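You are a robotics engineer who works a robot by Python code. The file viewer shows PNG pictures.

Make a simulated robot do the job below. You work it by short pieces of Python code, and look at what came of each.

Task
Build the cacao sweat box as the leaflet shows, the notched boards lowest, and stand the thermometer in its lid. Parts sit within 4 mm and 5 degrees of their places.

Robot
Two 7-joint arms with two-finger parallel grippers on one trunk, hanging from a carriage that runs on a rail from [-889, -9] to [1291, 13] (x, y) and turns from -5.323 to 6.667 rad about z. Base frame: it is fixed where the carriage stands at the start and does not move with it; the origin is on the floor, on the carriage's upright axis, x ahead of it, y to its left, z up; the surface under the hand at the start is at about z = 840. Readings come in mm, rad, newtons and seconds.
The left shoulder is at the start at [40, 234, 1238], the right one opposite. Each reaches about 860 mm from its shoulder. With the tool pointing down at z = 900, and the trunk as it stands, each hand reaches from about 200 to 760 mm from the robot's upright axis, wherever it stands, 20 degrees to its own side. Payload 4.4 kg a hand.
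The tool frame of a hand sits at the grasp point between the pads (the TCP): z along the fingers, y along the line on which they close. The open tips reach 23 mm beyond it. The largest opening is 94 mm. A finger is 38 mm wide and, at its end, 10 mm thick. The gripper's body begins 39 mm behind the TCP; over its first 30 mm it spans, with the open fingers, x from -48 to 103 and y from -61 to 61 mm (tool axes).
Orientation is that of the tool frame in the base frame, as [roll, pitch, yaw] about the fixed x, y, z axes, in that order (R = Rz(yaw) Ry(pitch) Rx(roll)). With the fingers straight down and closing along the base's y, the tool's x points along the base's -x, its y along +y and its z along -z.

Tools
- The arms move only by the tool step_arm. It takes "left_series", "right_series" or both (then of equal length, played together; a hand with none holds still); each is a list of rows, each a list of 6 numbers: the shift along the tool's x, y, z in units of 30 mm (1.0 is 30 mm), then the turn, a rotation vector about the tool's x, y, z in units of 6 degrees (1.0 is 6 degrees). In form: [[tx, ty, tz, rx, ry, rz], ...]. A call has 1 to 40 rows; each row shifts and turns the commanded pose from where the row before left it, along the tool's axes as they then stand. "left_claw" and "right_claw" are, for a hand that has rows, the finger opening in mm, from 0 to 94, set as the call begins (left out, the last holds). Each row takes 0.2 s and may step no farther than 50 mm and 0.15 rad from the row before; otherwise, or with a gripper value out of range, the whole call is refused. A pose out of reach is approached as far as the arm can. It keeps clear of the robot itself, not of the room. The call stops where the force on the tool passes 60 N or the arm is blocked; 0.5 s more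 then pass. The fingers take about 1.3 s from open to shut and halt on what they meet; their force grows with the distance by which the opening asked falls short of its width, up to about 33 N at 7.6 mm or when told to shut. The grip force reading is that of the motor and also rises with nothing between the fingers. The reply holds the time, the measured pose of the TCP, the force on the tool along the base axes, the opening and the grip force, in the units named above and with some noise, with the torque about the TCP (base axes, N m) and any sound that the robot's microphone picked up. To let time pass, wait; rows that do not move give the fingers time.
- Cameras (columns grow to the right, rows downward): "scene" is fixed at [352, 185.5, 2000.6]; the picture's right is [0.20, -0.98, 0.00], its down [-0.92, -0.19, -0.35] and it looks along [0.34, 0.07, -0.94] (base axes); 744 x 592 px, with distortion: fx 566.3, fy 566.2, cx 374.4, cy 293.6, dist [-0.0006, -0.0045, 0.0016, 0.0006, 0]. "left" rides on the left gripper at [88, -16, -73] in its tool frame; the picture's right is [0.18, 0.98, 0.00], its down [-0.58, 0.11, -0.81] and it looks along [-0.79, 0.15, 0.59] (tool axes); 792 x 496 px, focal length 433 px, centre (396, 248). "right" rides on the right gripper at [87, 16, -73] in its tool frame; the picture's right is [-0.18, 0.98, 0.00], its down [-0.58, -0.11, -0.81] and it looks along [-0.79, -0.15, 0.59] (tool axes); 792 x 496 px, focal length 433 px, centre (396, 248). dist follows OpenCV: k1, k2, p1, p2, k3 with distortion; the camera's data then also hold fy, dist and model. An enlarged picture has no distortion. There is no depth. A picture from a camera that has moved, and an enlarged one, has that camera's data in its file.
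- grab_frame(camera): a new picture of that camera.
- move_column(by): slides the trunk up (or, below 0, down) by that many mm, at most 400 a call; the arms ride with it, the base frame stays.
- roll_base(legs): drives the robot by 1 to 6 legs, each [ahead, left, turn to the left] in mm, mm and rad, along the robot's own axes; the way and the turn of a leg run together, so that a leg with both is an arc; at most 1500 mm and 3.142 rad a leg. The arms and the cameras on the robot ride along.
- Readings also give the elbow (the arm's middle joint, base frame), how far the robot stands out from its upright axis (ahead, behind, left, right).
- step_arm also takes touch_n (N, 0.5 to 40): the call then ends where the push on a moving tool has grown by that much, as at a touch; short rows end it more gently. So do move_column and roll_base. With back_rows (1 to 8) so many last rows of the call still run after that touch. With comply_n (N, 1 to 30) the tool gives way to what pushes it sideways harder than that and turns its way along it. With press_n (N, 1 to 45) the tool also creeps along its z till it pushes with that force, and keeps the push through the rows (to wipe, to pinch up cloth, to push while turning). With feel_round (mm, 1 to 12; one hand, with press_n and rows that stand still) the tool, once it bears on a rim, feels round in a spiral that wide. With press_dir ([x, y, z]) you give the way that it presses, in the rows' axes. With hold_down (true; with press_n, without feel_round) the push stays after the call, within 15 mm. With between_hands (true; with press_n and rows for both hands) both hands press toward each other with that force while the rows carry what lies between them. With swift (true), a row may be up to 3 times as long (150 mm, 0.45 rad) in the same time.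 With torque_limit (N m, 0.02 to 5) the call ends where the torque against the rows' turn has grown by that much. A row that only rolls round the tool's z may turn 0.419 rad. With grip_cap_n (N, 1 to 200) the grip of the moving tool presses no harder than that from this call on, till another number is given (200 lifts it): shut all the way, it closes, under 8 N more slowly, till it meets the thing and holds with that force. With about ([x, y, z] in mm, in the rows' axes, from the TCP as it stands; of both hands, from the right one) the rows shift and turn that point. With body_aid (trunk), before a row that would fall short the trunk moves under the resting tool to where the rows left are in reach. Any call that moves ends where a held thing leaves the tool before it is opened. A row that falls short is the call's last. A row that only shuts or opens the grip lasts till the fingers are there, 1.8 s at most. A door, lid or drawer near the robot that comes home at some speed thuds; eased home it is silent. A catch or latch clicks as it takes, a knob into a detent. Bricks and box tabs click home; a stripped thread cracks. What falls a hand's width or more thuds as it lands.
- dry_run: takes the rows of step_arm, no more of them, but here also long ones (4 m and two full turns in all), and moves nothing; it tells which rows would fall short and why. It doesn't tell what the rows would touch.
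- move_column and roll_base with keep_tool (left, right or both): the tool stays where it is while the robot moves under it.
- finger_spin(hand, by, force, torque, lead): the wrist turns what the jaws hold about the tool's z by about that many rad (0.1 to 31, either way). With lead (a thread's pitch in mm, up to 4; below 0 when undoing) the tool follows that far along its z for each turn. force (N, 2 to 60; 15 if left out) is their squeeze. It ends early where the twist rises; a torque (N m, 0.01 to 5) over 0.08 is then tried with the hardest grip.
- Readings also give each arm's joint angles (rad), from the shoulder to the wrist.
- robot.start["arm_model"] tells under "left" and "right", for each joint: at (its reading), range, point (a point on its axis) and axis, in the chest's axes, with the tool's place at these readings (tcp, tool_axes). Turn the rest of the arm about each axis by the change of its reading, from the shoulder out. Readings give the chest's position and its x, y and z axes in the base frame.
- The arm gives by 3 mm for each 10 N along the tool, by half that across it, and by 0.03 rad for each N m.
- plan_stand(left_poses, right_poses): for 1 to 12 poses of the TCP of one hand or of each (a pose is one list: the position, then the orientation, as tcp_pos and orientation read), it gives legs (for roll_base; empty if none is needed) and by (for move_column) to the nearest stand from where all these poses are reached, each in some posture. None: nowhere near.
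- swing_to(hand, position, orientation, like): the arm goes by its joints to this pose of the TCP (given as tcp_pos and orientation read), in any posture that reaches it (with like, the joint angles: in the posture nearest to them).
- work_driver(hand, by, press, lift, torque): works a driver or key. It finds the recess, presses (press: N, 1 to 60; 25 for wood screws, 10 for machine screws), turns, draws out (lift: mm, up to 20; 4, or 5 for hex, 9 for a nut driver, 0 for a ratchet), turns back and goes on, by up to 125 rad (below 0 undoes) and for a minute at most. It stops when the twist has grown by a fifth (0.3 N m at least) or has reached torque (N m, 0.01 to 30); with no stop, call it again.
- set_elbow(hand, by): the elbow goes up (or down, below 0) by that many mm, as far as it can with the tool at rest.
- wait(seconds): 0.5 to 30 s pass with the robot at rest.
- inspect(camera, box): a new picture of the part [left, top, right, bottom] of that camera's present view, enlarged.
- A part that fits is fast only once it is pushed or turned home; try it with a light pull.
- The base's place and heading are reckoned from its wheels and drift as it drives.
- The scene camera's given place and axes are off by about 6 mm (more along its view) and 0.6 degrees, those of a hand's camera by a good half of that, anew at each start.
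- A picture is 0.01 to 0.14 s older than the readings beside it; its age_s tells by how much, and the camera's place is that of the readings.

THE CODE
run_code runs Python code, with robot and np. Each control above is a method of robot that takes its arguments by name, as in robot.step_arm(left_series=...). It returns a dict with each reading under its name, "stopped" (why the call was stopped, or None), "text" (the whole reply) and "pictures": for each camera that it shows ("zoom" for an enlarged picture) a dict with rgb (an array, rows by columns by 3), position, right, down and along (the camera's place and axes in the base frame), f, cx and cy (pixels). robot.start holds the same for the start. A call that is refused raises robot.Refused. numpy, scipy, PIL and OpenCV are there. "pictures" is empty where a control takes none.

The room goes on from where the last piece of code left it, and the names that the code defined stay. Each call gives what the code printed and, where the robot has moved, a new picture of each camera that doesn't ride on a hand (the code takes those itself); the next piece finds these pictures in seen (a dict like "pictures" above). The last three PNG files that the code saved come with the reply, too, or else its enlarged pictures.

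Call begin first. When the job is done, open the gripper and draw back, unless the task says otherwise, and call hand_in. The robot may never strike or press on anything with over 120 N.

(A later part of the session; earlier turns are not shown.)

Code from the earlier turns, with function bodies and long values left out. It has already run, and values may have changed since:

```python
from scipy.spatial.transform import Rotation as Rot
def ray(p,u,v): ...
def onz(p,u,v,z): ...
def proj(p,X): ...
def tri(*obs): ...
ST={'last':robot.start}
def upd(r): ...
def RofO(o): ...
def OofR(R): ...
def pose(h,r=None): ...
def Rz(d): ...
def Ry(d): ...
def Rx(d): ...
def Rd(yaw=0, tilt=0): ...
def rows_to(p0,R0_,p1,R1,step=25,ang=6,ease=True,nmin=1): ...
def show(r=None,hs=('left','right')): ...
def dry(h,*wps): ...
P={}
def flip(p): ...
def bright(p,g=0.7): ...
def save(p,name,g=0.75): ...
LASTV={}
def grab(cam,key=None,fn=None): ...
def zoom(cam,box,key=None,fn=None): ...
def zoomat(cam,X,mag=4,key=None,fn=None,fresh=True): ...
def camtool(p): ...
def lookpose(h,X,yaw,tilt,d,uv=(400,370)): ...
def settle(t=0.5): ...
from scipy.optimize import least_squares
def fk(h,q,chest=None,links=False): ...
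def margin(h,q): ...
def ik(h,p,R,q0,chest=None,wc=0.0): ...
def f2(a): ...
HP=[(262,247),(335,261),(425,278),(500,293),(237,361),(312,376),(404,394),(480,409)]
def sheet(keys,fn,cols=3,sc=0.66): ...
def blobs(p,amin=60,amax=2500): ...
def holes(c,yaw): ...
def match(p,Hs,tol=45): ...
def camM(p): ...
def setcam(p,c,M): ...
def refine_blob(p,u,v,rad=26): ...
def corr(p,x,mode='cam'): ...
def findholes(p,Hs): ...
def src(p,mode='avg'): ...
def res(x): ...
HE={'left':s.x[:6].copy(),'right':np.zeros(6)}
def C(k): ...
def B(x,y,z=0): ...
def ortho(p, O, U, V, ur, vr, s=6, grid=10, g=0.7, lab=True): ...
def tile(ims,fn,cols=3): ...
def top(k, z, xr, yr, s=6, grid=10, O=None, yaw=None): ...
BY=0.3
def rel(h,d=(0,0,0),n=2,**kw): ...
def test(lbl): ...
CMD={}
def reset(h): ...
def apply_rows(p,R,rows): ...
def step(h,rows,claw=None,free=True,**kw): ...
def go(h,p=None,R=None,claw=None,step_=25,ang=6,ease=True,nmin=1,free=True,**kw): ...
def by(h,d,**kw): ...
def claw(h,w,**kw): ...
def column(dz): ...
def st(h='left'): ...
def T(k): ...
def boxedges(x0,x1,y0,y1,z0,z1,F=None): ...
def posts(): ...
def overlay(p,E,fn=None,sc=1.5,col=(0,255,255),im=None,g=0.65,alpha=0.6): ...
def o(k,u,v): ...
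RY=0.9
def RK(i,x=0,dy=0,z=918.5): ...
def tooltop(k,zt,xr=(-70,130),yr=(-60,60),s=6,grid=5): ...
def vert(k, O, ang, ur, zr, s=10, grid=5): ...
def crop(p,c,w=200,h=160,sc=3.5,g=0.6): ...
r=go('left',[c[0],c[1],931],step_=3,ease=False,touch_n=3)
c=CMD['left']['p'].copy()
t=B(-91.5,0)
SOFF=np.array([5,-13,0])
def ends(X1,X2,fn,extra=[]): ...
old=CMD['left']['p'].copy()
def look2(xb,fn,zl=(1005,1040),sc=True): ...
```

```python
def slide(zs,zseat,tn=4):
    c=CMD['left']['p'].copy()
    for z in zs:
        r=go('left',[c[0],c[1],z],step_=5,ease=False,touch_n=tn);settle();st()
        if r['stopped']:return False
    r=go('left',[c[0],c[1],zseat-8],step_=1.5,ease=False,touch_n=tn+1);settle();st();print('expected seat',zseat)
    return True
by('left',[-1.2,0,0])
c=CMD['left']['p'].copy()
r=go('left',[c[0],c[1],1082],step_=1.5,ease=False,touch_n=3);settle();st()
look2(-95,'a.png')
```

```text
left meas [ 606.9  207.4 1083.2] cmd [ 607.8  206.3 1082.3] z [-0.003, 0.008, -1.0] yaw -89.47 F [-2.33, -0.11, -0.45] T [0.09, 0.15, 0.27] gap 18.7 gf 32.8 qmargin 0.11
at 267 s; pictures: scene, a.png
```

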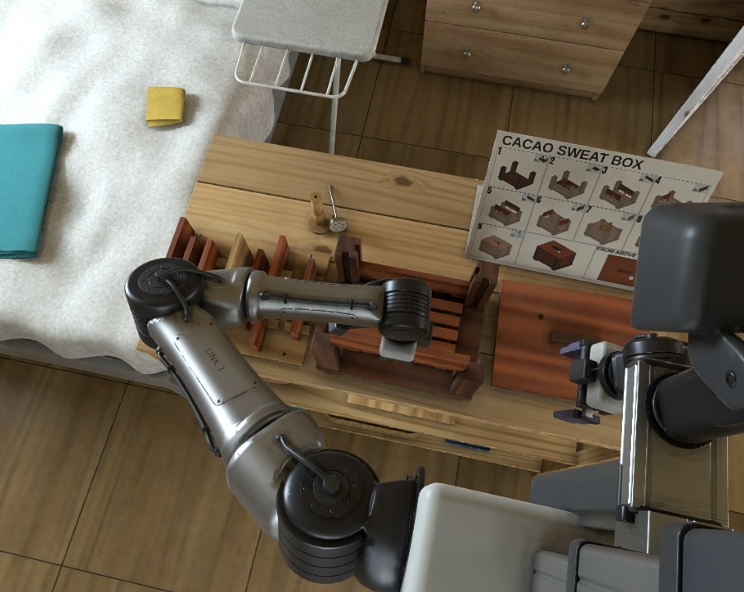

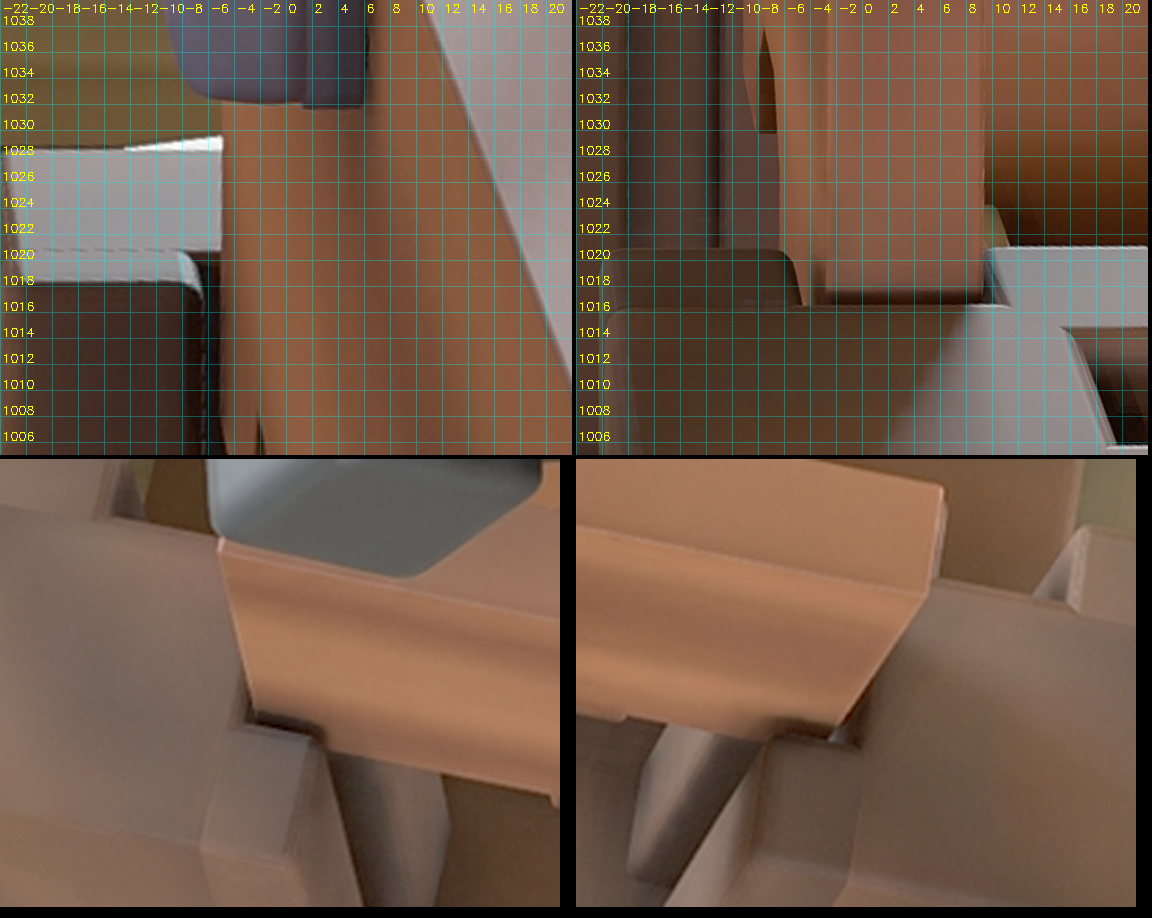

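```python
by('left',[-1.0,0,0],free=False);settle();st()
slide([1050,1010,968],875.4+81)
grab('right','i2','a.png')
```

```text
left meas [ 607.9  205.2 1081.9] cmd [ 606.8  206.3 1082.3] z [0.003, 0.006, -1.0] yaw -89.82 F [-1.28, 0.12, -0.58] T [0.06, 0.07, 0.16] gap 18.7 gf 33.1 qmargin 0.11
left meas [ 607.4  206.4 1050.9] cmd [ 606.9  206.4 1050.1] z [0.002, 0.0, -1.0] yaw -89.64 F [-1.8, -0.2, -2.01] T [-0.1, 0.07, 0.2] gap 18.7 gf 33.2 qmargin 0.16
STOP: stopped in row 7 (left hand): the force on the tool changed by as much as was asked; the commanded pose now lies on the row's line, as far along as the tool got
left meas [ 607.8  206.4 1029.1] cmd [ 607.8  206.4 1029.1] z [0.002, 0.002, -1.0] yaw -89.59 F [-2.72, -0.48, -1.64] T [-0.05, 0.09, 0.23] gap 18.7 gf 32.9 qmargin 0.19
at 273 s; pictures: scene, a.png
```

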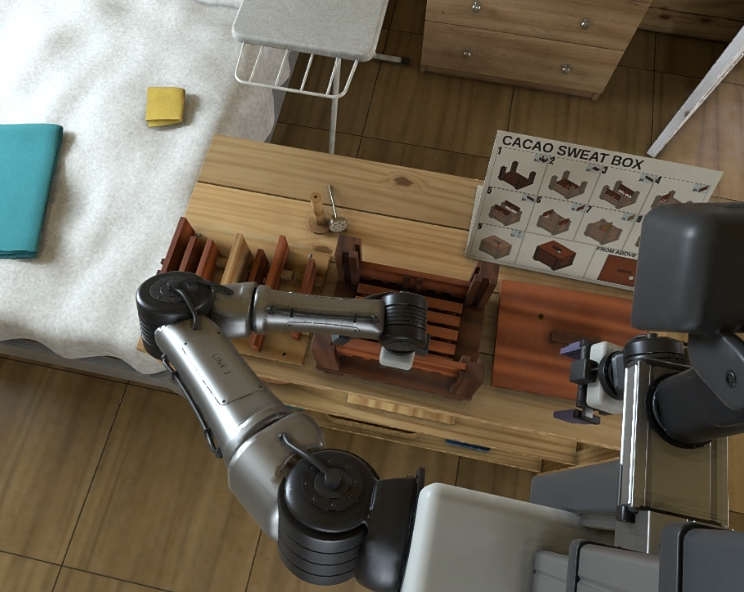

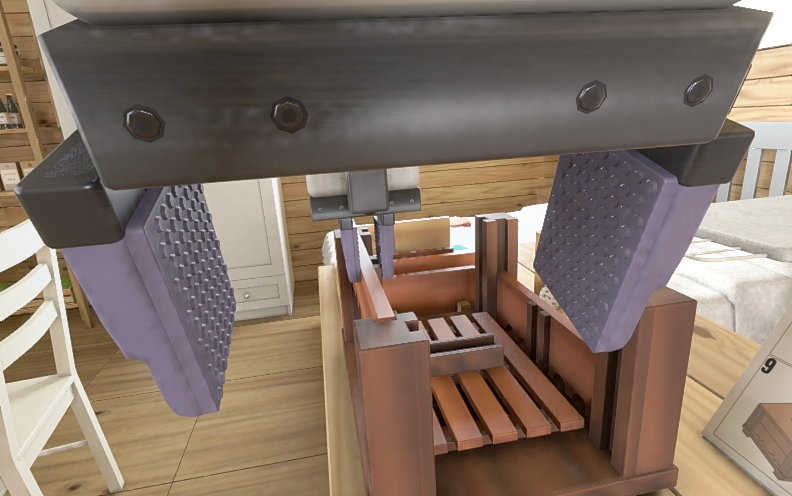

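```python
def FT(h='left'):
    r=ST['last'];return np.array(r.get(h+'_mean force',r[h+'_wrist_force']),float),np.array(r[h+'_torque'],float)
def relax(h='left',n=3,thr=0.8):
    for i in range(n):
        F,Tq=FT(h)
        if np.hypot(F[0],F[1])<thr and abs(Tq[2])<0.08:return
        d=np.array([F[0],F[1],0]);d[np.abs(d)<0.5]=0;d=np.clip(d*0.4,-1.2,1.2)
        dy=np.clip(Tq[2]*1.2,-0.3,0.3) if abs(Tq[2])>0.06 else 0
        go(h,CMD[h]['p']+d,Rz(dy)@CMD[h]['R'],free=False);settle();print('  relax',f2(d),round(dy,2),'->',*map(f2,FT(h)))
def slide(zseat,tn=4,seg=35,h='left'):
    tries=0
    while CMD[h]['p'][2]>zseat+10.5:
        relax(h);c=CMD[h]['p'].copy();z=max(c[2]-seg,zseat+9)
        r=go(h,[c[0],c[1],z],step_=5,ease=False,touch_n=tn,free=False);settle();st(h)
        if r['stopped']:
            tries+=1
            if c[2]-CMD[h]['p'][2]<4 or tries>3:print('stuck');return False
    relax(h);c=CMD[h]['p'].copy()
    r=go(h,[c[0],c[1],zseat-8],step_=1.5,ease=False,touch_n=tn+1,free=False);settle();st(h);print('expected seat',zseat)
    return True
slide(875.4+81)
grab('right','i2','a.png')
```

```text
relax [-1.09, 0.0, 0.0] 0.28 -> [0.14, 0.38, -1.07] [0.02, 0.02, 0.01]
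left meas [606.5 207.5 994.6] cmd [606.7 206.4 994.1] z [0.003, 0.003, -1.0] yaw -89.70 F [-0.15, -0.04, -1.31] T [0.0, -0.01, 0.02] gap 18.7 gf 33.3 qmargin 0.26
left meas [607.6 208.2 964.1] cmd [606.7 206.4 965.4] z [0.002, 0.0, -1.0] yaw -89.42 F [-0.91, -2.06, -0.94] T [-0.09, -0.01, 0.14] gap 18.7 gf 33.2 qmargin 0.32
  relax [-0.36, -0.82, 0.0] 0.17 -> [0.1, 0.34, -1.08] [0.01, -0.01, 0.02]
STOP: stopped in row 10 (left hand): the force on the tool changed by as much as was asked; the commanded pose now lies on the row's line, as far along as the tool got
left meas [607.2 207.  958.5] cmd [607.1 207.2 958.2] z [-0.001, -0.001, -1.0] yaw -89.70 F [0.16, 0.1, 0.17] T [-0.21, -0.05, 0.05] gap 18.7 gf 32.2 qmargin 0.34
expected seat 956.4
at 283 s; pictures: scene, a.png
```

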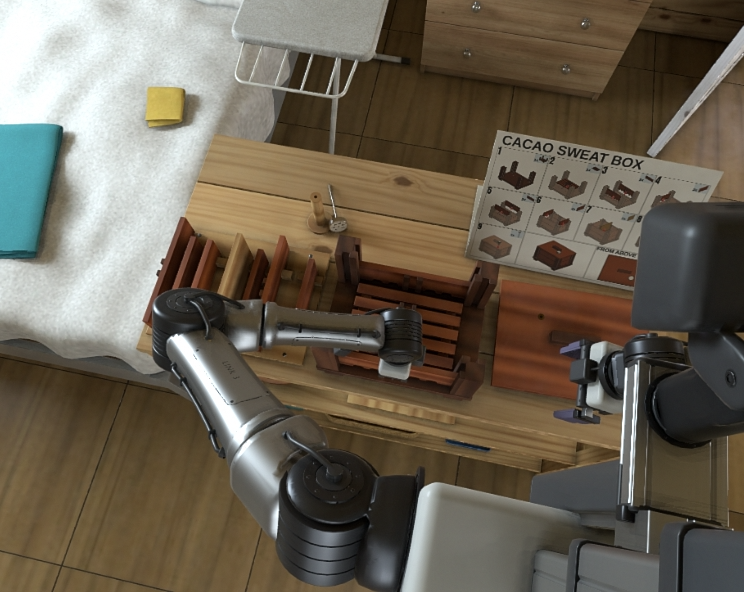

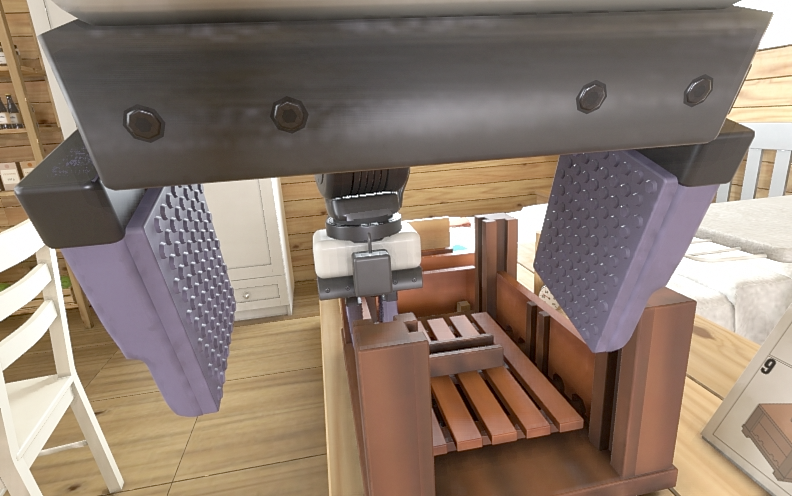

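```python
claw('left',29);st()
c=CMD['left']['p'].copy()
go('left',[c[0],c[1],985],step_=6);go('left',[c[0],c[1],1100])
go('right',[660,-150,1130],Rd(90,-10))
go('left',[620,540,1080],Rd(0,0),claw=94,ang=8)
p,R=lookpose('left',[700,640,860],30,5,300,(400,350));print(p)
go('left',p,R);settle();st()
grab('left','n0','a.png');zoomat('left',[690,650,870],2.6,'n0z','b.png')
zoomat('scene',B(0,0,60)+SOFF,3.2,None,'c.png')
```

```text
left meas [607.  206.9 958.2] cmd [607.1 207.2 958.2] z [-0.001, -0.001, -1.0] yaw -89.70 F [0.38, -0.4, -0.2] T [-0.01, -0.03, 0.0] gap 29.2 gf 0.1 qmargin 0.34
[ 631.6  579.1 1024.7]
left meas [ 628.6  580.1 1025.2] cmd [ 630.8  579.4 1024.8] z [-0.074, -0.039, -0.996] yaw 30.04 F [0.0, -0.46, 0.26] T [-0.02, 0.01, 0.0] gap 94.0 gf 0.0 qmargin 0.80
at 296 s; pictures: scene, a.png, b.png, c.png
```

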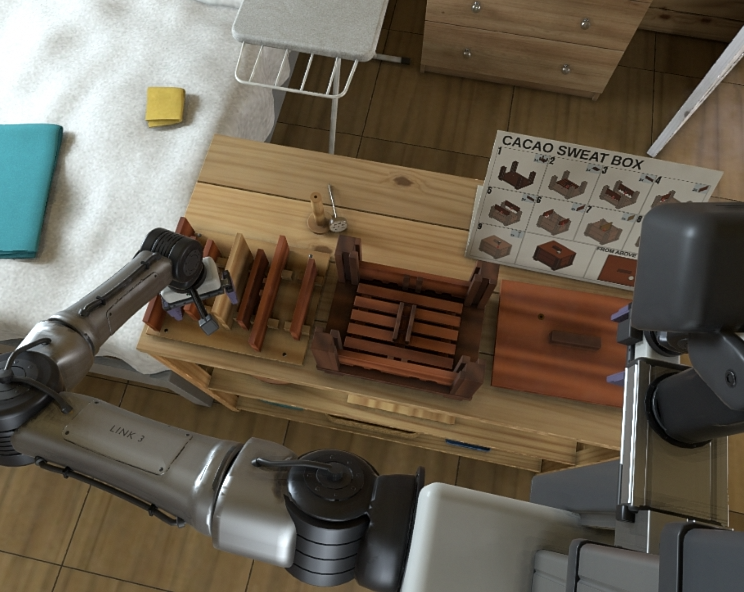

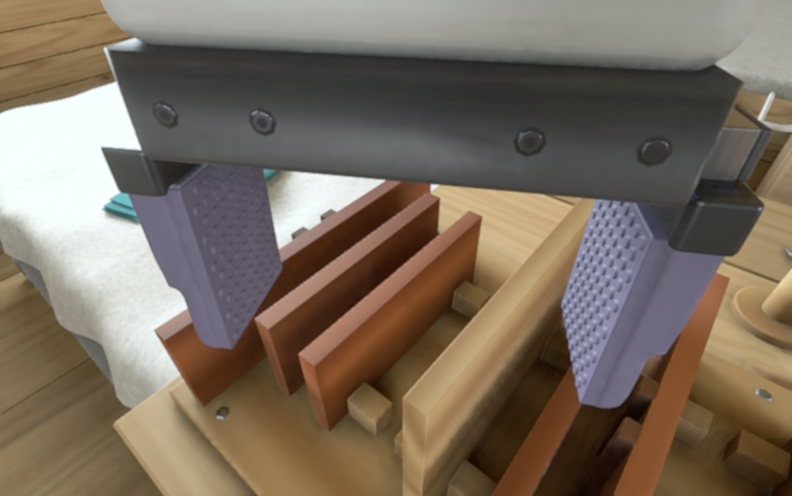

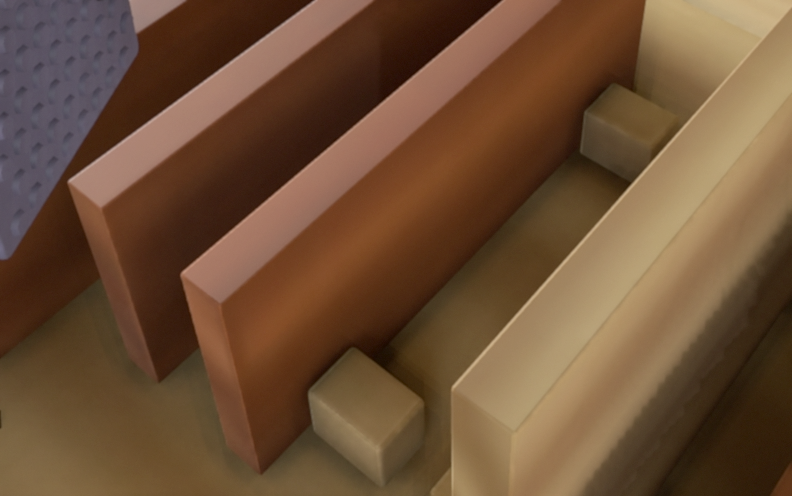

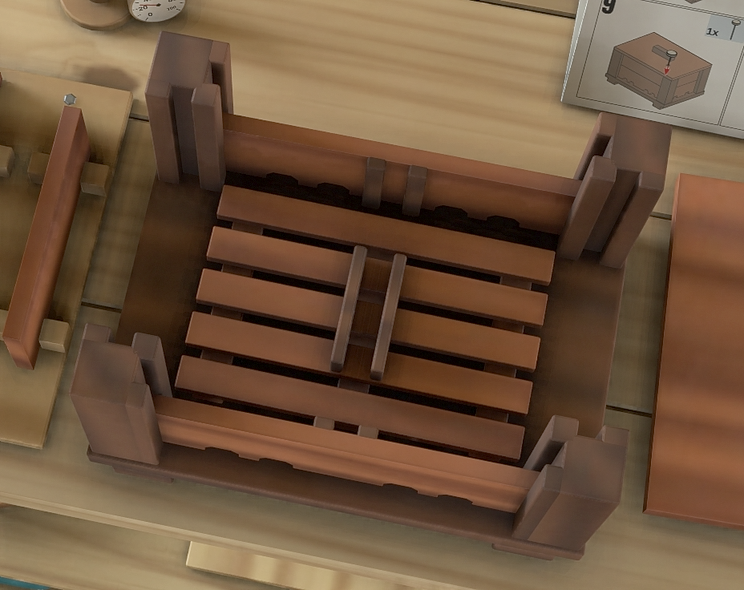

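```python
Hs=holes(B(0.3,0.2,0),0.4)
pts=[(P['s_base'],u,v,X) for (u,v),X in zip(HP,Hs)]
# post-top outer corners in s_base
pts+=[(P['s_base'],162,32,B(116,155.5,139)),(P['s_base'],672,123,B(116,-155.5,139)),(P['s_base'],70,395,B(-116,155.5,139)),(P['s_base'],612,499,B(-116,-155.5,139))]
pts+=[(P['s_slat'],651,137,np.array([1011.7,140.4,857])),(P['s_slat'],640,471,np.array([872.8,121.7,857.2])),(P['s_therm'],127,481,np.array([827.3,444,848]))]
def scorr(p,x):
    c,M=camM(p);return setcam(p,c+x[:3],M@Rot.from_rotvec(np.radians(x[3:6])).as_matrix())
def res(x):
    return np.r_[np.concatenate([(proj(scorr(p,x),X)[0]-[u,v])*1150/p['f'] for p,u,v,X in pts])/0.5,x[:3]/8,x[3:]/0.7]
s=least_squares(res,np.zeros(6),loss='soft_l1');print(f2(s.x));print(np.round(s.fun[:-6].reshape(-1,2)*0.5,1))
XS=s.x
def C(k):
    p=P[k] if isinstance(k,str) else k
    return scorr(p,XS) if p.get('hand','scene')=='scene' else corr(p,HE[p['hand']],'avg')
def zoomat(cam,X,mag=4,key=None,fn=None,fresh=True):
    v=grab(cam) if fresh or cam not in LASTV else LASTV[cam]
    H,W=v['rgb'].shape[:2]
    u=proj(C(v),X)[0];w=W/mag;h=H/mag
    l=np.clip(u[0]-w/2,0,W-w);t=np.clip(u[1]-h/2,0,H-h)
    return zoom(cam,[l,t,l+w,t+h],key,fn)
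SOFF=np.zeros(3)
def posttops(fn,z=1014.5):
    ims=[]
    for sx,sy in[(1,1),(1,-1),(-1,1),(-1,-1)]:
        zoomat('scene',B(sx*95,sy*134,139),6,'tmp');ims.append(top('tmp',z,sorted((sx*65,sx*125)),sorted((sy*105,sy*165)),8,5))
    tile(ims,fn,2)
posttops('a.png')
```

```text
[-7.3, -6.18, 2.25, 0.33, -0.92, -0.32]
[[-0.2  0.1]
 [ 0.5  0.2]
 [ 0.1  0.2]
 [ 0.2 -0.2]
 [-0.4 -0.1]
 [ 0.  -0.2]
 [-0.3 -0.2]
 [ 0.2 -0.1]
 [ 0.3 -0.1]
 [-0.7  1.3]
 [-0.2 -1.3]
 [ 2.9  2.6]
 [-0.5 -0.3]
 [ 0.  -0.9]
 [ 0.2  1.7]]
at 296 s; pictures: a.png
```

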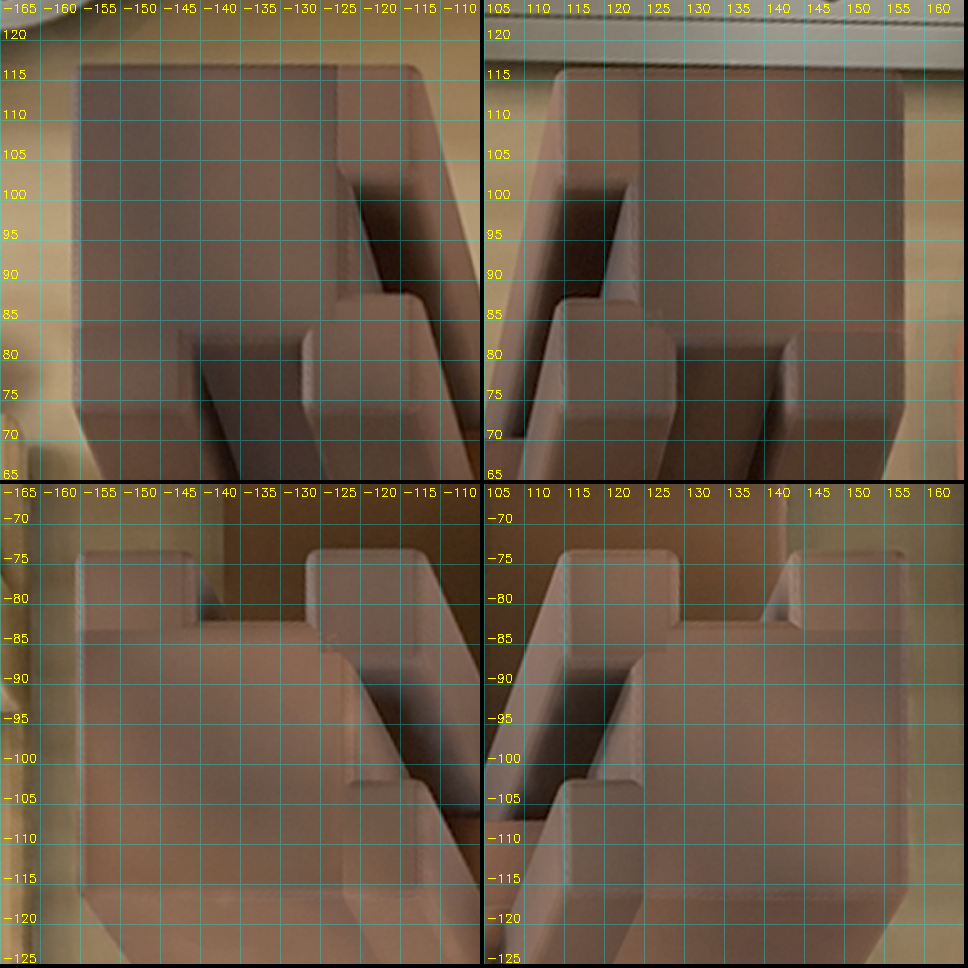

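```python
def racktop(k,i,xr=(-90,90),yw=30,s=4.5,z=918.5):
    return top(k,z,xr,(-yw,yw),s,5 if s>6 else 10,RK(i),RY)
go('left',[640,600,1060],Rd(RY,0),claw=21)
g=RK(2,2.9)
go('left',[g[0],g[1],1040],Rd(RY,12))
go('left',[g[0],g[1],958]);settle();st();print(g)
grab('left','b2a','a.png');zoom('left',[264,250,560,496],'b2az')
def fingers(h='left',gap=None):
    t,R=pose(h);gap=gap or ST['last'][h+'_finger_gap'];E=[]
    for s in(1,-1):E+=boxedges(-19,19,s*gap/2,s*(gap/2+10),2,23,lambda x,y,z:t+R@np.array([x,y,z]))
    return E
tile([racktop('b2az',2,(-50,60),40,7)],'b.png',1)
```

```text
left meas [711.6 683.6 958.2] cmd [711.2 683.3 958. ] z [-0.206, -0.003, -0.978] yaw 1.12 F [0.26, 0.1, 0.03] T [0.02, 0.0, -0.02] gap 21.3 gf 0.0 qmargin 0.69
[711.2 683.2 918.5]
at 303 s; pictures: scene, a.png, b.png
```

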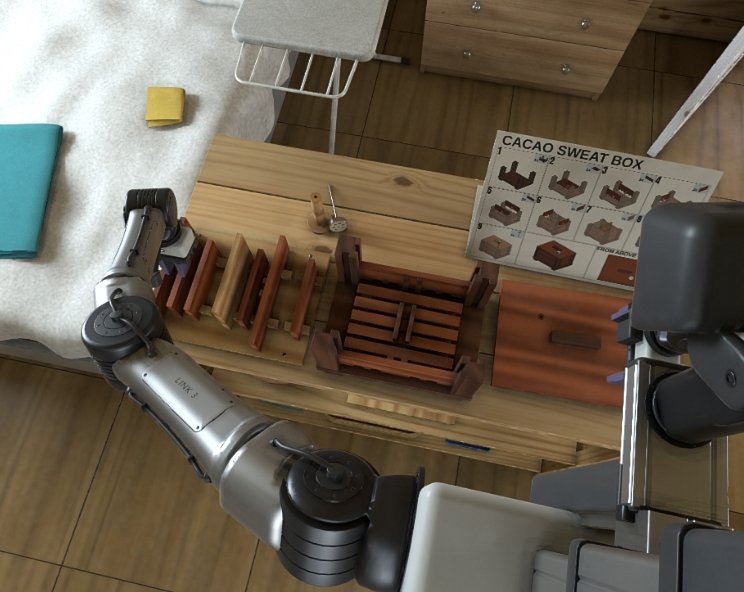

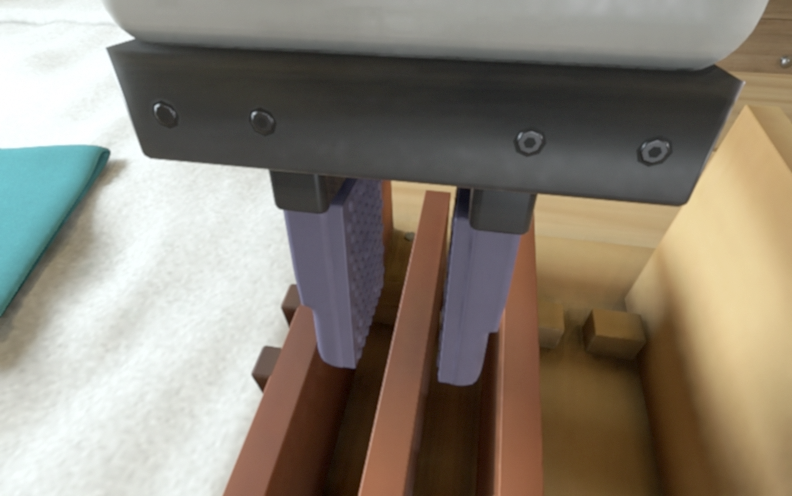

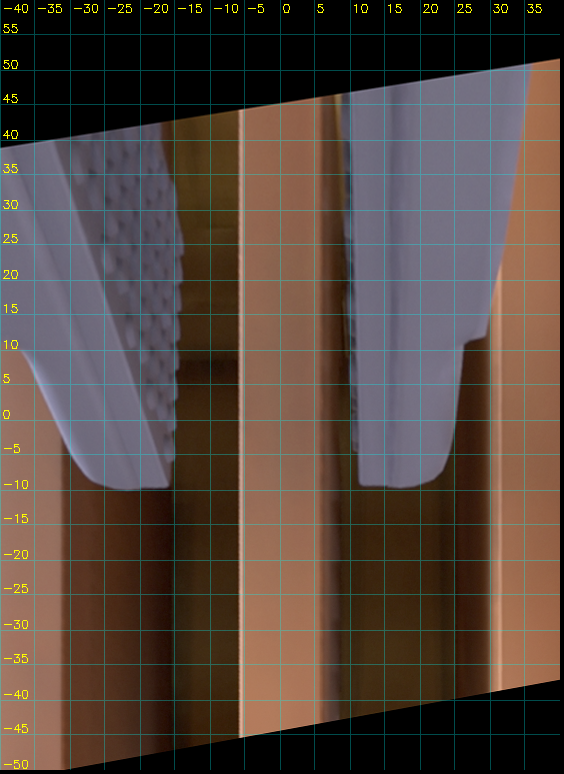

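```python
c=CMD['left']['p'].copy();r=go('left',[c[0],c[1],921],step_=4,ease=False,touch_n=3);settle();st()
assert not r['stopped']
claw('left',0);settle(1);st()
c=CMD['left']['p'].copy()
go('left',[c[0],c[1],950],step_=5);settle();st()
go('left',[c[0],c[1],1125],step_=22)
t=B(2.9,-135.6)
print(dry('left',([t[0],t[1],1125],Rd(BY,12)),([t[0],t[1],945],Rd(BY,12))))
go('right',[715,-210,1130],Rd(90,-22))
go('left',[t[0],t[1],1125],Rd(BY,12),step_=22)
go('left',[t[0],t[1],1092],step_=8);settle();st();st('right')
grab('right','j0','a.png')
def lookS(yb,fn,zl=(1000,1035),xe=80.5,lat=True):
    grab('right','i0');zoomat('right',B(-xe,yb,142),6,'i0a',fresh=False);zoomat('right',B(xe,yb,142),6,'i0b',fresh=False)
    ims=[vert('i0a',B(0,yb-6),90+BY,(-xe-22,-xe+22),zl,12,2),vert('i0b',B(0,yb-6),90+BY,(xe-22,xe+22),zl,12,2)]
    grab('scene')
    for sx in(-1,1):
        zoomat('scene',B(sx*xe,yb,142),6,'tmp',fresh=False);ims.append(top('tmp',1017,(sx*xe-18,sx*xe+18),(yb-22,yb+22),12,2))
    tile(ims,fn,2)
lookS(-135.6,'b.png')
```

```text
left meas [711.1 683.7 921.5] cmd [711.2 683.3 921. ] z [-0.206, -0.003, -0.978] yaw 1.12 F [0.1, -0.25, -0.16] T [-0.02, -0.03, -0.01] gap 21.3 gf 0.0 qmargin 0.64
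left meas [711.1 683.8 921.5] cmd [711.2 683.3 921. ] z [-0.206, -0.003, -0.978] yaw 1.12 F [0.15, -0.09, 0.42] T [0.04, 0.04, 0.02] gap 11.7 gf 33.5 qmargin 0.64
left meas [711.6 683.6 950.2] cmd [711.3 683.4 950.1] z [-0.206, -0.003, -0.978] yaw 1.12 F [-0.4, 0.07, -0.6] T [-0.02, -0.02, 0.02] gap 11.6 gf 32.5 qmargin 0.72
every row is in reach
left meas [ 703.5   72.8 1092.6] cmd [ 702.5   71.7 1092.1] z [-0.207, 0.001, -0.978] yaw 0.62 F [-0.34, 0.1, -0.54] T [0.02, 0.01, -0.01] gap 11.6 gf 33.2 qmargin 0.29
right meas [ 714.9 -209.  1129.9] cmd [ 714.9 -209.8 1129.9] z [0.003, 0.372, -0.928] yaw 90.18 F [0.05, -0.25, -0.08] T [-0.01, -0.01, 0.02] gap 94.0 gf 0.0 qmargin 0.40
at 324 s; pictures: scene, a.png, b.png
```

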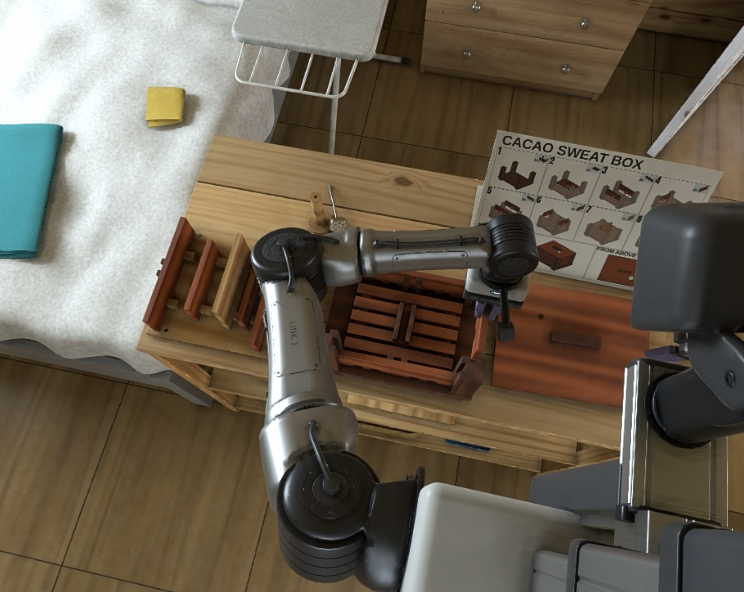

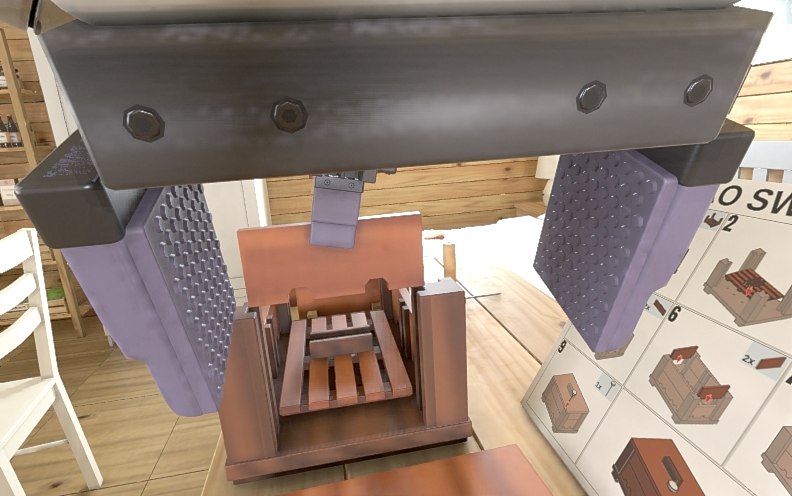

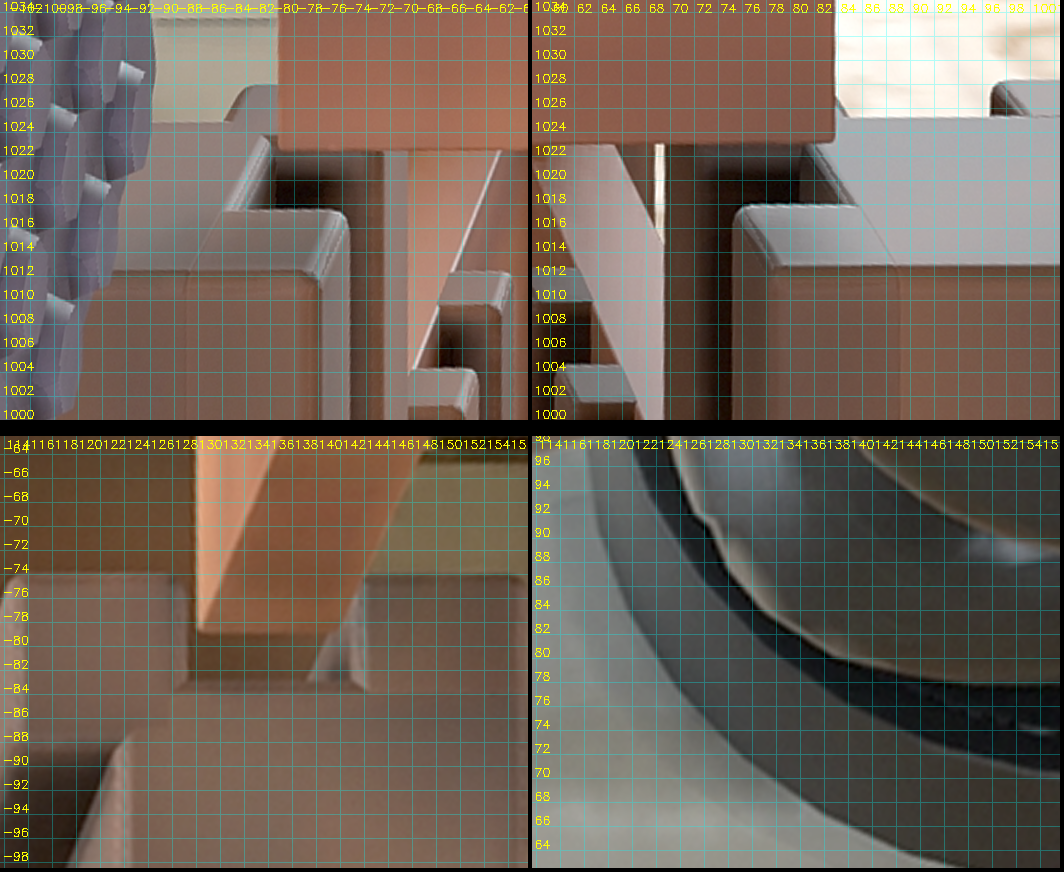

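```python
by('left',[-1.0,-1.0,0],free=False)
c=CMD['left']['p'].copy()
r=go('left',[c[0],c[1],1074],step_=1.5,ease=False,touch_n=3,free=False);settle();st()
if not r['stopped']: slide(875.4+71)
grab('right','j1','a.png')
```

```text
left meas [ 702.7   71.5 1072.9] cmd [ 701.5   70.7 1074. ] z [-0.207, 0.001, -0.978] yaw 0.62 F [-0.33, 0.37, -0.91] T [0.01, 0.01, -0.01] gap 11.6 gf 32.6 qmargin 0.31
left meas [ 701.6   72.8 1037.3] cmd [ 701.5   70.7 1039. ] z [-0.207, 0.001, -0.978] yaw 0.62 F [0.19, -0.08, -1.12] T [0.0, -0.03, 0.02] gap 11.6 gf 33.1 qmargin 0.36
left meas [ 702.7   70.9 1001.9] cmd [ 701.5   70.7 1004. ] z [-0.207, 0.001, -0.978] yaw 0.62 F [0.47, -0.24, -0.53] T [0.01, 0.01, 0.0] gap 11.6 gf 32.9 qmargin 0.42
left meas [701.8  70.8 966.8] cmd [701.5  70.7 969. ] z [-0.207, 0.001, -0.978] yaw 0.62 F [0.26, 0.28, -0.57] T [0.03, -0.01, 0.0] gap 11.6 gf 33.2 qmargin 0.47
STOP: stopped in row 3 (left hand): the force on the tool changed by as much as was asked; the commanded pose now lies on the row's line, as far along as the tool got
left meas [701.3  72.7 955.9] cmd [701.3  72.7 955.9] z [-0.204, 0.001, -0.979] yaw 0.62 F [2.88, 0.1, -1.66] T [-0.05, -0.14, 0.01] gap 11.6 gf 33.1 qmargin 0.50
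  relax [1.15, 0.0, 0.0] 0 -> [0.33, 0.01, -0.21] [0.0, -0.02, 0.01]
STOP: stopped in row 9 (left hand): the force on the tool changed by as much as was asked; the commanded pose now lies on the row's line, as far along as the tool got
left meas [702.4  72.  947.2] cmd [702.4  72.  947.2] z [-0.208, 0.001, -0.978] yaw 0.56 F [-0.01, 0.04, 0.17] T [0.02, 0.04, 0.0] gap 11.6 gf 33.2 qmargin 0.51
expected seat 946.4
at 341 s; pictures: scene, a.png
```

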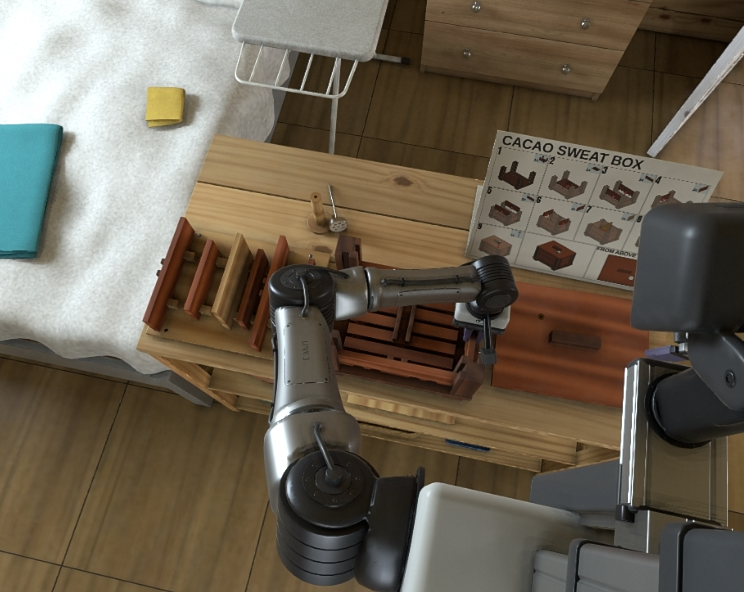

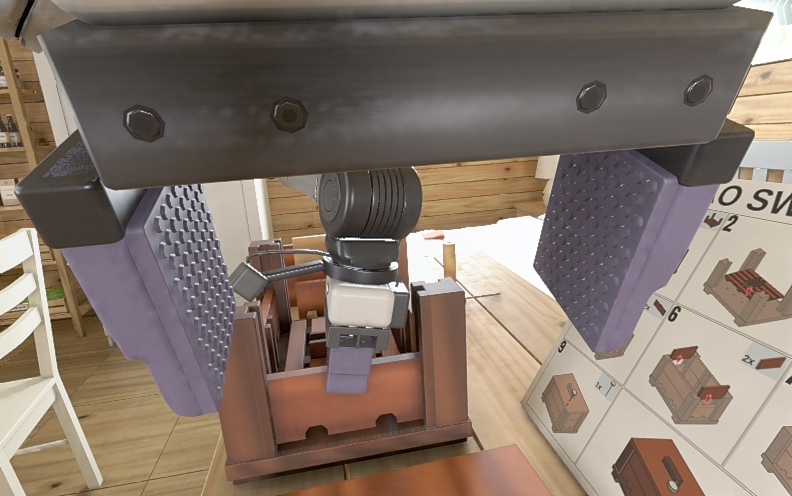

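```python
tl,Rl=pose('left')
zoomat('right',tl+Rl@[60,-16,-60],4,'hand1z')
tile([ortho(C('hand1z'),tl+Rl@[0,-22,0],-Rl[:,0],-Rl[:,2],(-130,60),(-30,130),5,10)],'a.png',1)
claw('left',22);st()
c=CMD['left']['p'].copy()
go('left',[c[0],c[1],975],step_=6);go('left',[c[0],c[1],1100]);st()
```

```text
left meas [702.7  72.6 947.5] cmd [702.4  72.  947.2] z [-0.208, 0.001, -0.978] yaw 0.56 F [-0.2, -0.37, 0.21] T [0.02, -0.01, -0.01] gap 22.2 gf 0.1 qmargin 0.51
left meas [ 703.9   71.5 1101.6] cmd [ 702.9   71.8 1100.6] z [-0.206, 0.0, -0.979] yaw 0.58 F [0.4, 0.1, -0.4] T [-0.03, -0.03, 0.01] gap 22.2 gf 0.0 qmargin 0.27
at 347 s; pictures: scene, a.png
```

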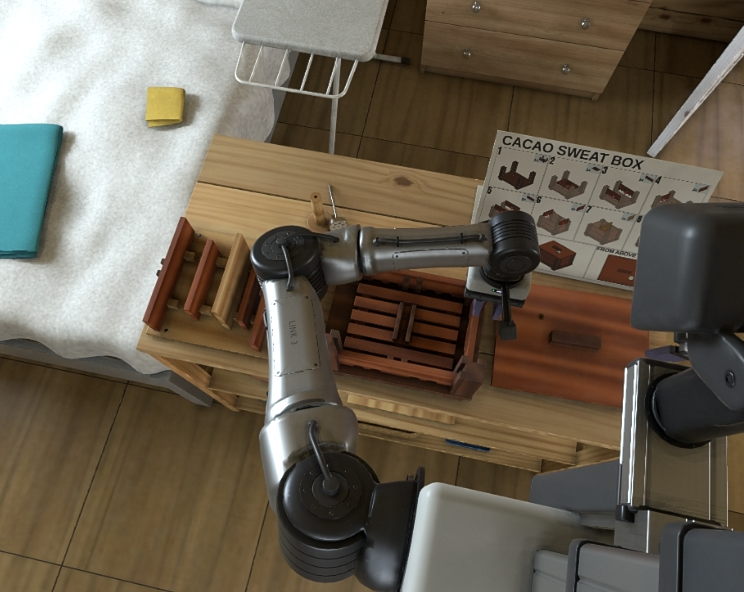

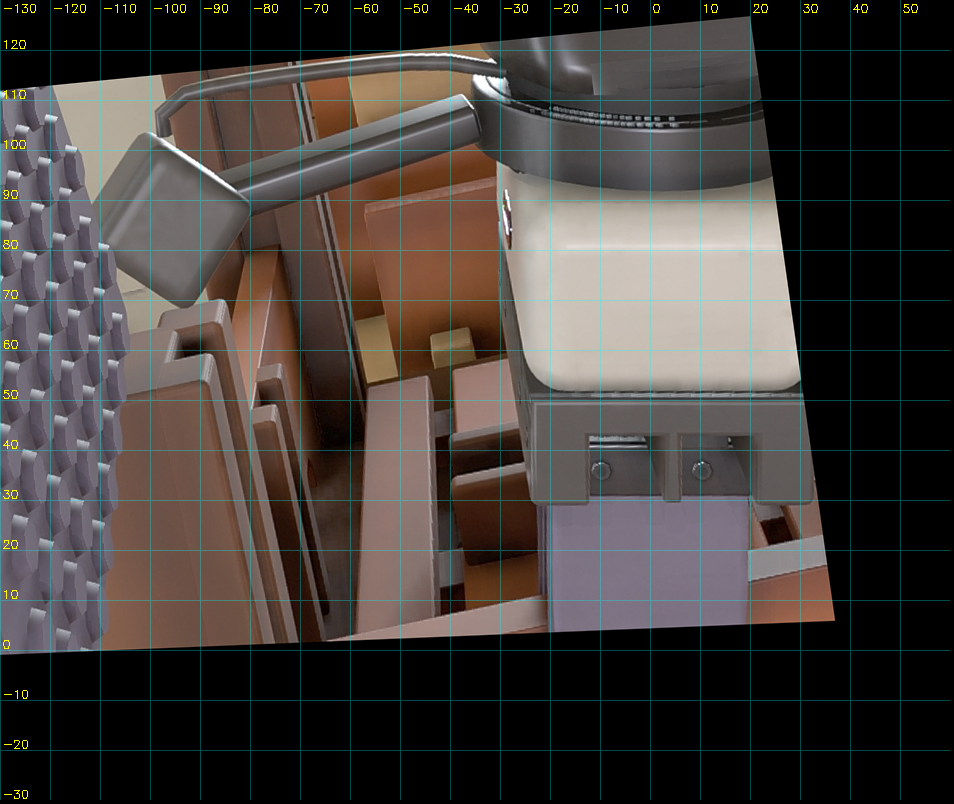

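```python
g=RK(6)
go('left',[g[0],g[1],1100],Rd(RY),claw=21)
go('left',[g[0],g[1],958]);settle();st();print(g)
grab('left','b6a','a.png');zoom('left',[264,250,560,496],'b6az')
tile([tooltop('b6az',CMD['left']['p'][2]-918.5,(-50,60),(-40,40),7)],'b.png',1)
```

```text
left meas [711.2 536.4 957.1] cmd [710.8 535.7 957.7] z [-0.003, 0.007, -1.0] yaw 0.61 F [-0.16, 0.29, -0.23] T [0.0, -0.01, 0.0] gap 21.1 gf 0.1 qmargin 0.95
[710.6 535.2 918.5]
at 354 s; pictures: scene, a.png, b.png
```

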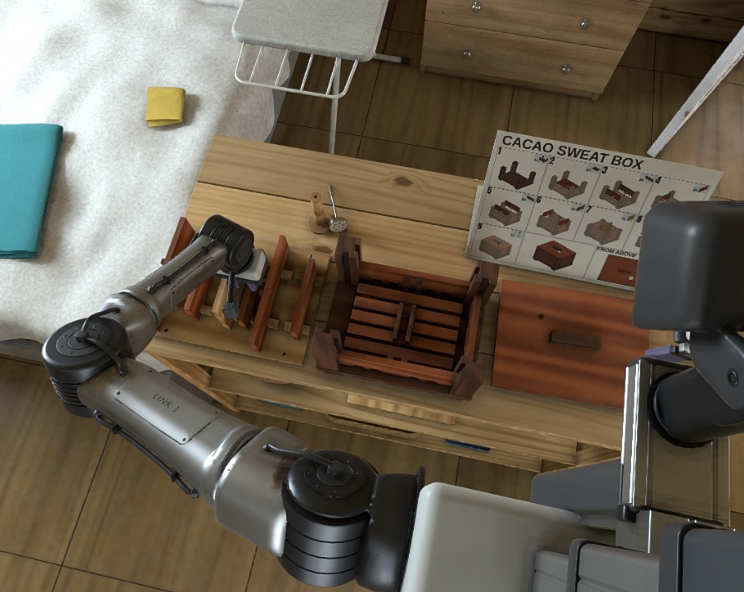

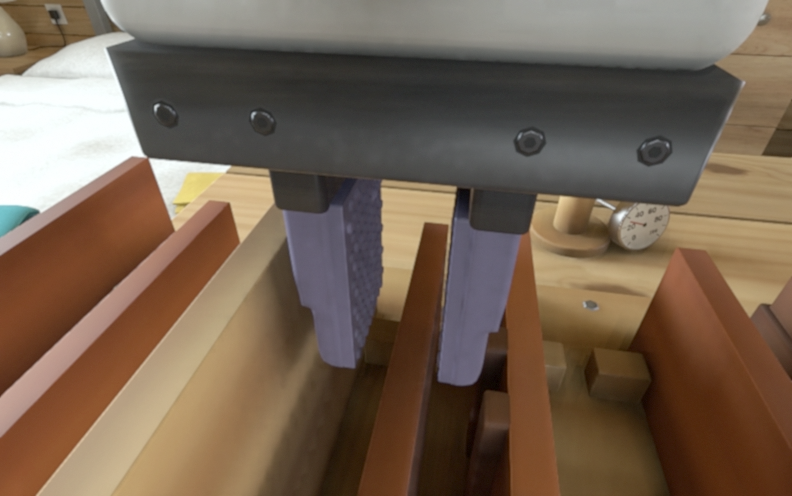

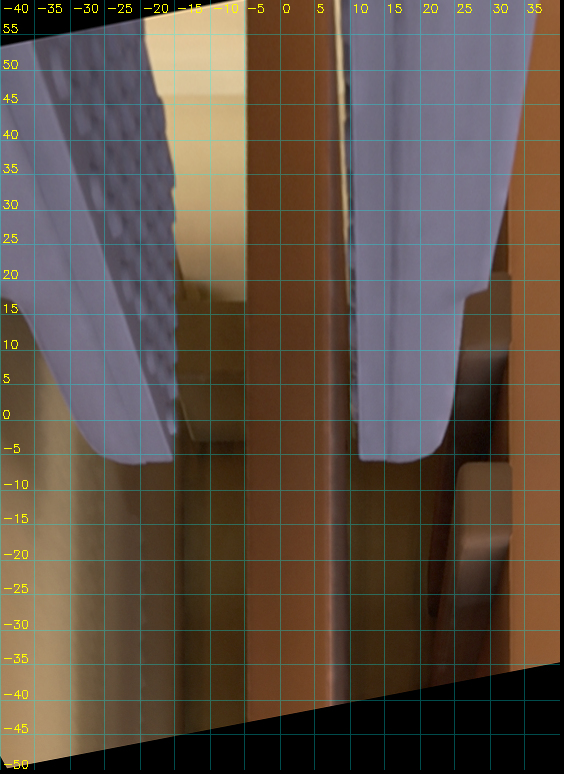

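```python
by('left',[0,-0.9,0])
c=CMD['left']['p'].copy();r=go('left',[c[0],c[1],931],step_=3,ease=False,touch_n=3);settle();st()
assert not r['stopped']
claw('left',0);settle(1);st()
c=CMD['left']['p'].copy()
go('left',[c[0],c[1],960],step_=5);settle();st()
go('left',[c[0],c[1],1130],step_=22)
t=B(0,133.8)
go('left',[t[0],t[1],1130],Rd(BY),step_=20)
go('right',[715,-40,1140],Rd(90,-22))
go('left',[t[0],t[1],1102],step_=8);settle();st();st('right')
grab('right','j0','a.png')
def lookS(yb,fn,zl=(1000,1035),xe=80.5,zs=1014.5):
    grab('right','i0');zoomat('right',B(-xe,yb,142),6,'i0a',fresh=False);zoomat('right',B(xe,yb,142),6,'i0b',fresh=False)
    ims=[vert('i0a',B(-xe,yb-6),90+BY,(-22,22),zl,12,2),vert('i0b',B(xe,yb-6),90+BY,(-22,22),zl,12,2)]
    grab('scene')
    for sx in(-1,1):
        zoomat('scene',B(sx*xe,yb,142),6,'tmp',fresh=False);ims.append(top('tmp',zs,(-18,18),(-22,22),12,2,B(sx*xe,yb)))
    tile(ims,fn,2)
lookS(133.8,'b.png')
```

```text
left meas [710.9 534.8 929.9] cmd [710.8 535.1 930.7] z [-0.003, 0.007, -1.0] yaw 0.61 F [-0.08, -0.11, 0.11] T [0.01, -0.01, 0.0] gap 21.1 gf 0.1 qmargin 1.00
left meas [710.9 534.9 930. ] cmd [710.8 535.1 930.7] z [-0.003, 0.007, -1.0] yaw 0.61 F [0.1, -0.11, 0.1] T [-0.02, 0.0, -0.04] gap 11.2 gf 32.9 qmargin 1.00
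left meas [710.5 535.  958.7] cmd [710.8 535.  959.8] z [-0.003, 0.007, -1.0] yaw 0.61 F [0.3, 0.29, -0.85] T [-0.02, 0.01, 0.04] gap 11.2 gf 33.2 qmargin 0.95
left meas [ 698.2  340.9 1102.9] cmd [ 698.   340.8 1102.1] z [0.0, -0.004, -1.0] yaw 0.21 F [-0.02, 0.03, -0.82] T [0.01, 0.01, -0.03] gap 11.2 gf 32.6 qmargin 0.40
right meas [ 716.3  -40.1 1138.7] cmd [ 715.3  -39.7 1139.7] z [0.003, 0.373, -0.928] yaw 90.08 F [0.08, -0.24, 0.04] T [-0.02, -0.01, 0.04] gap 94.0 gf 0.0 qmargin 0.46
at 373 s; pictures: scene, a.png, b.png
```

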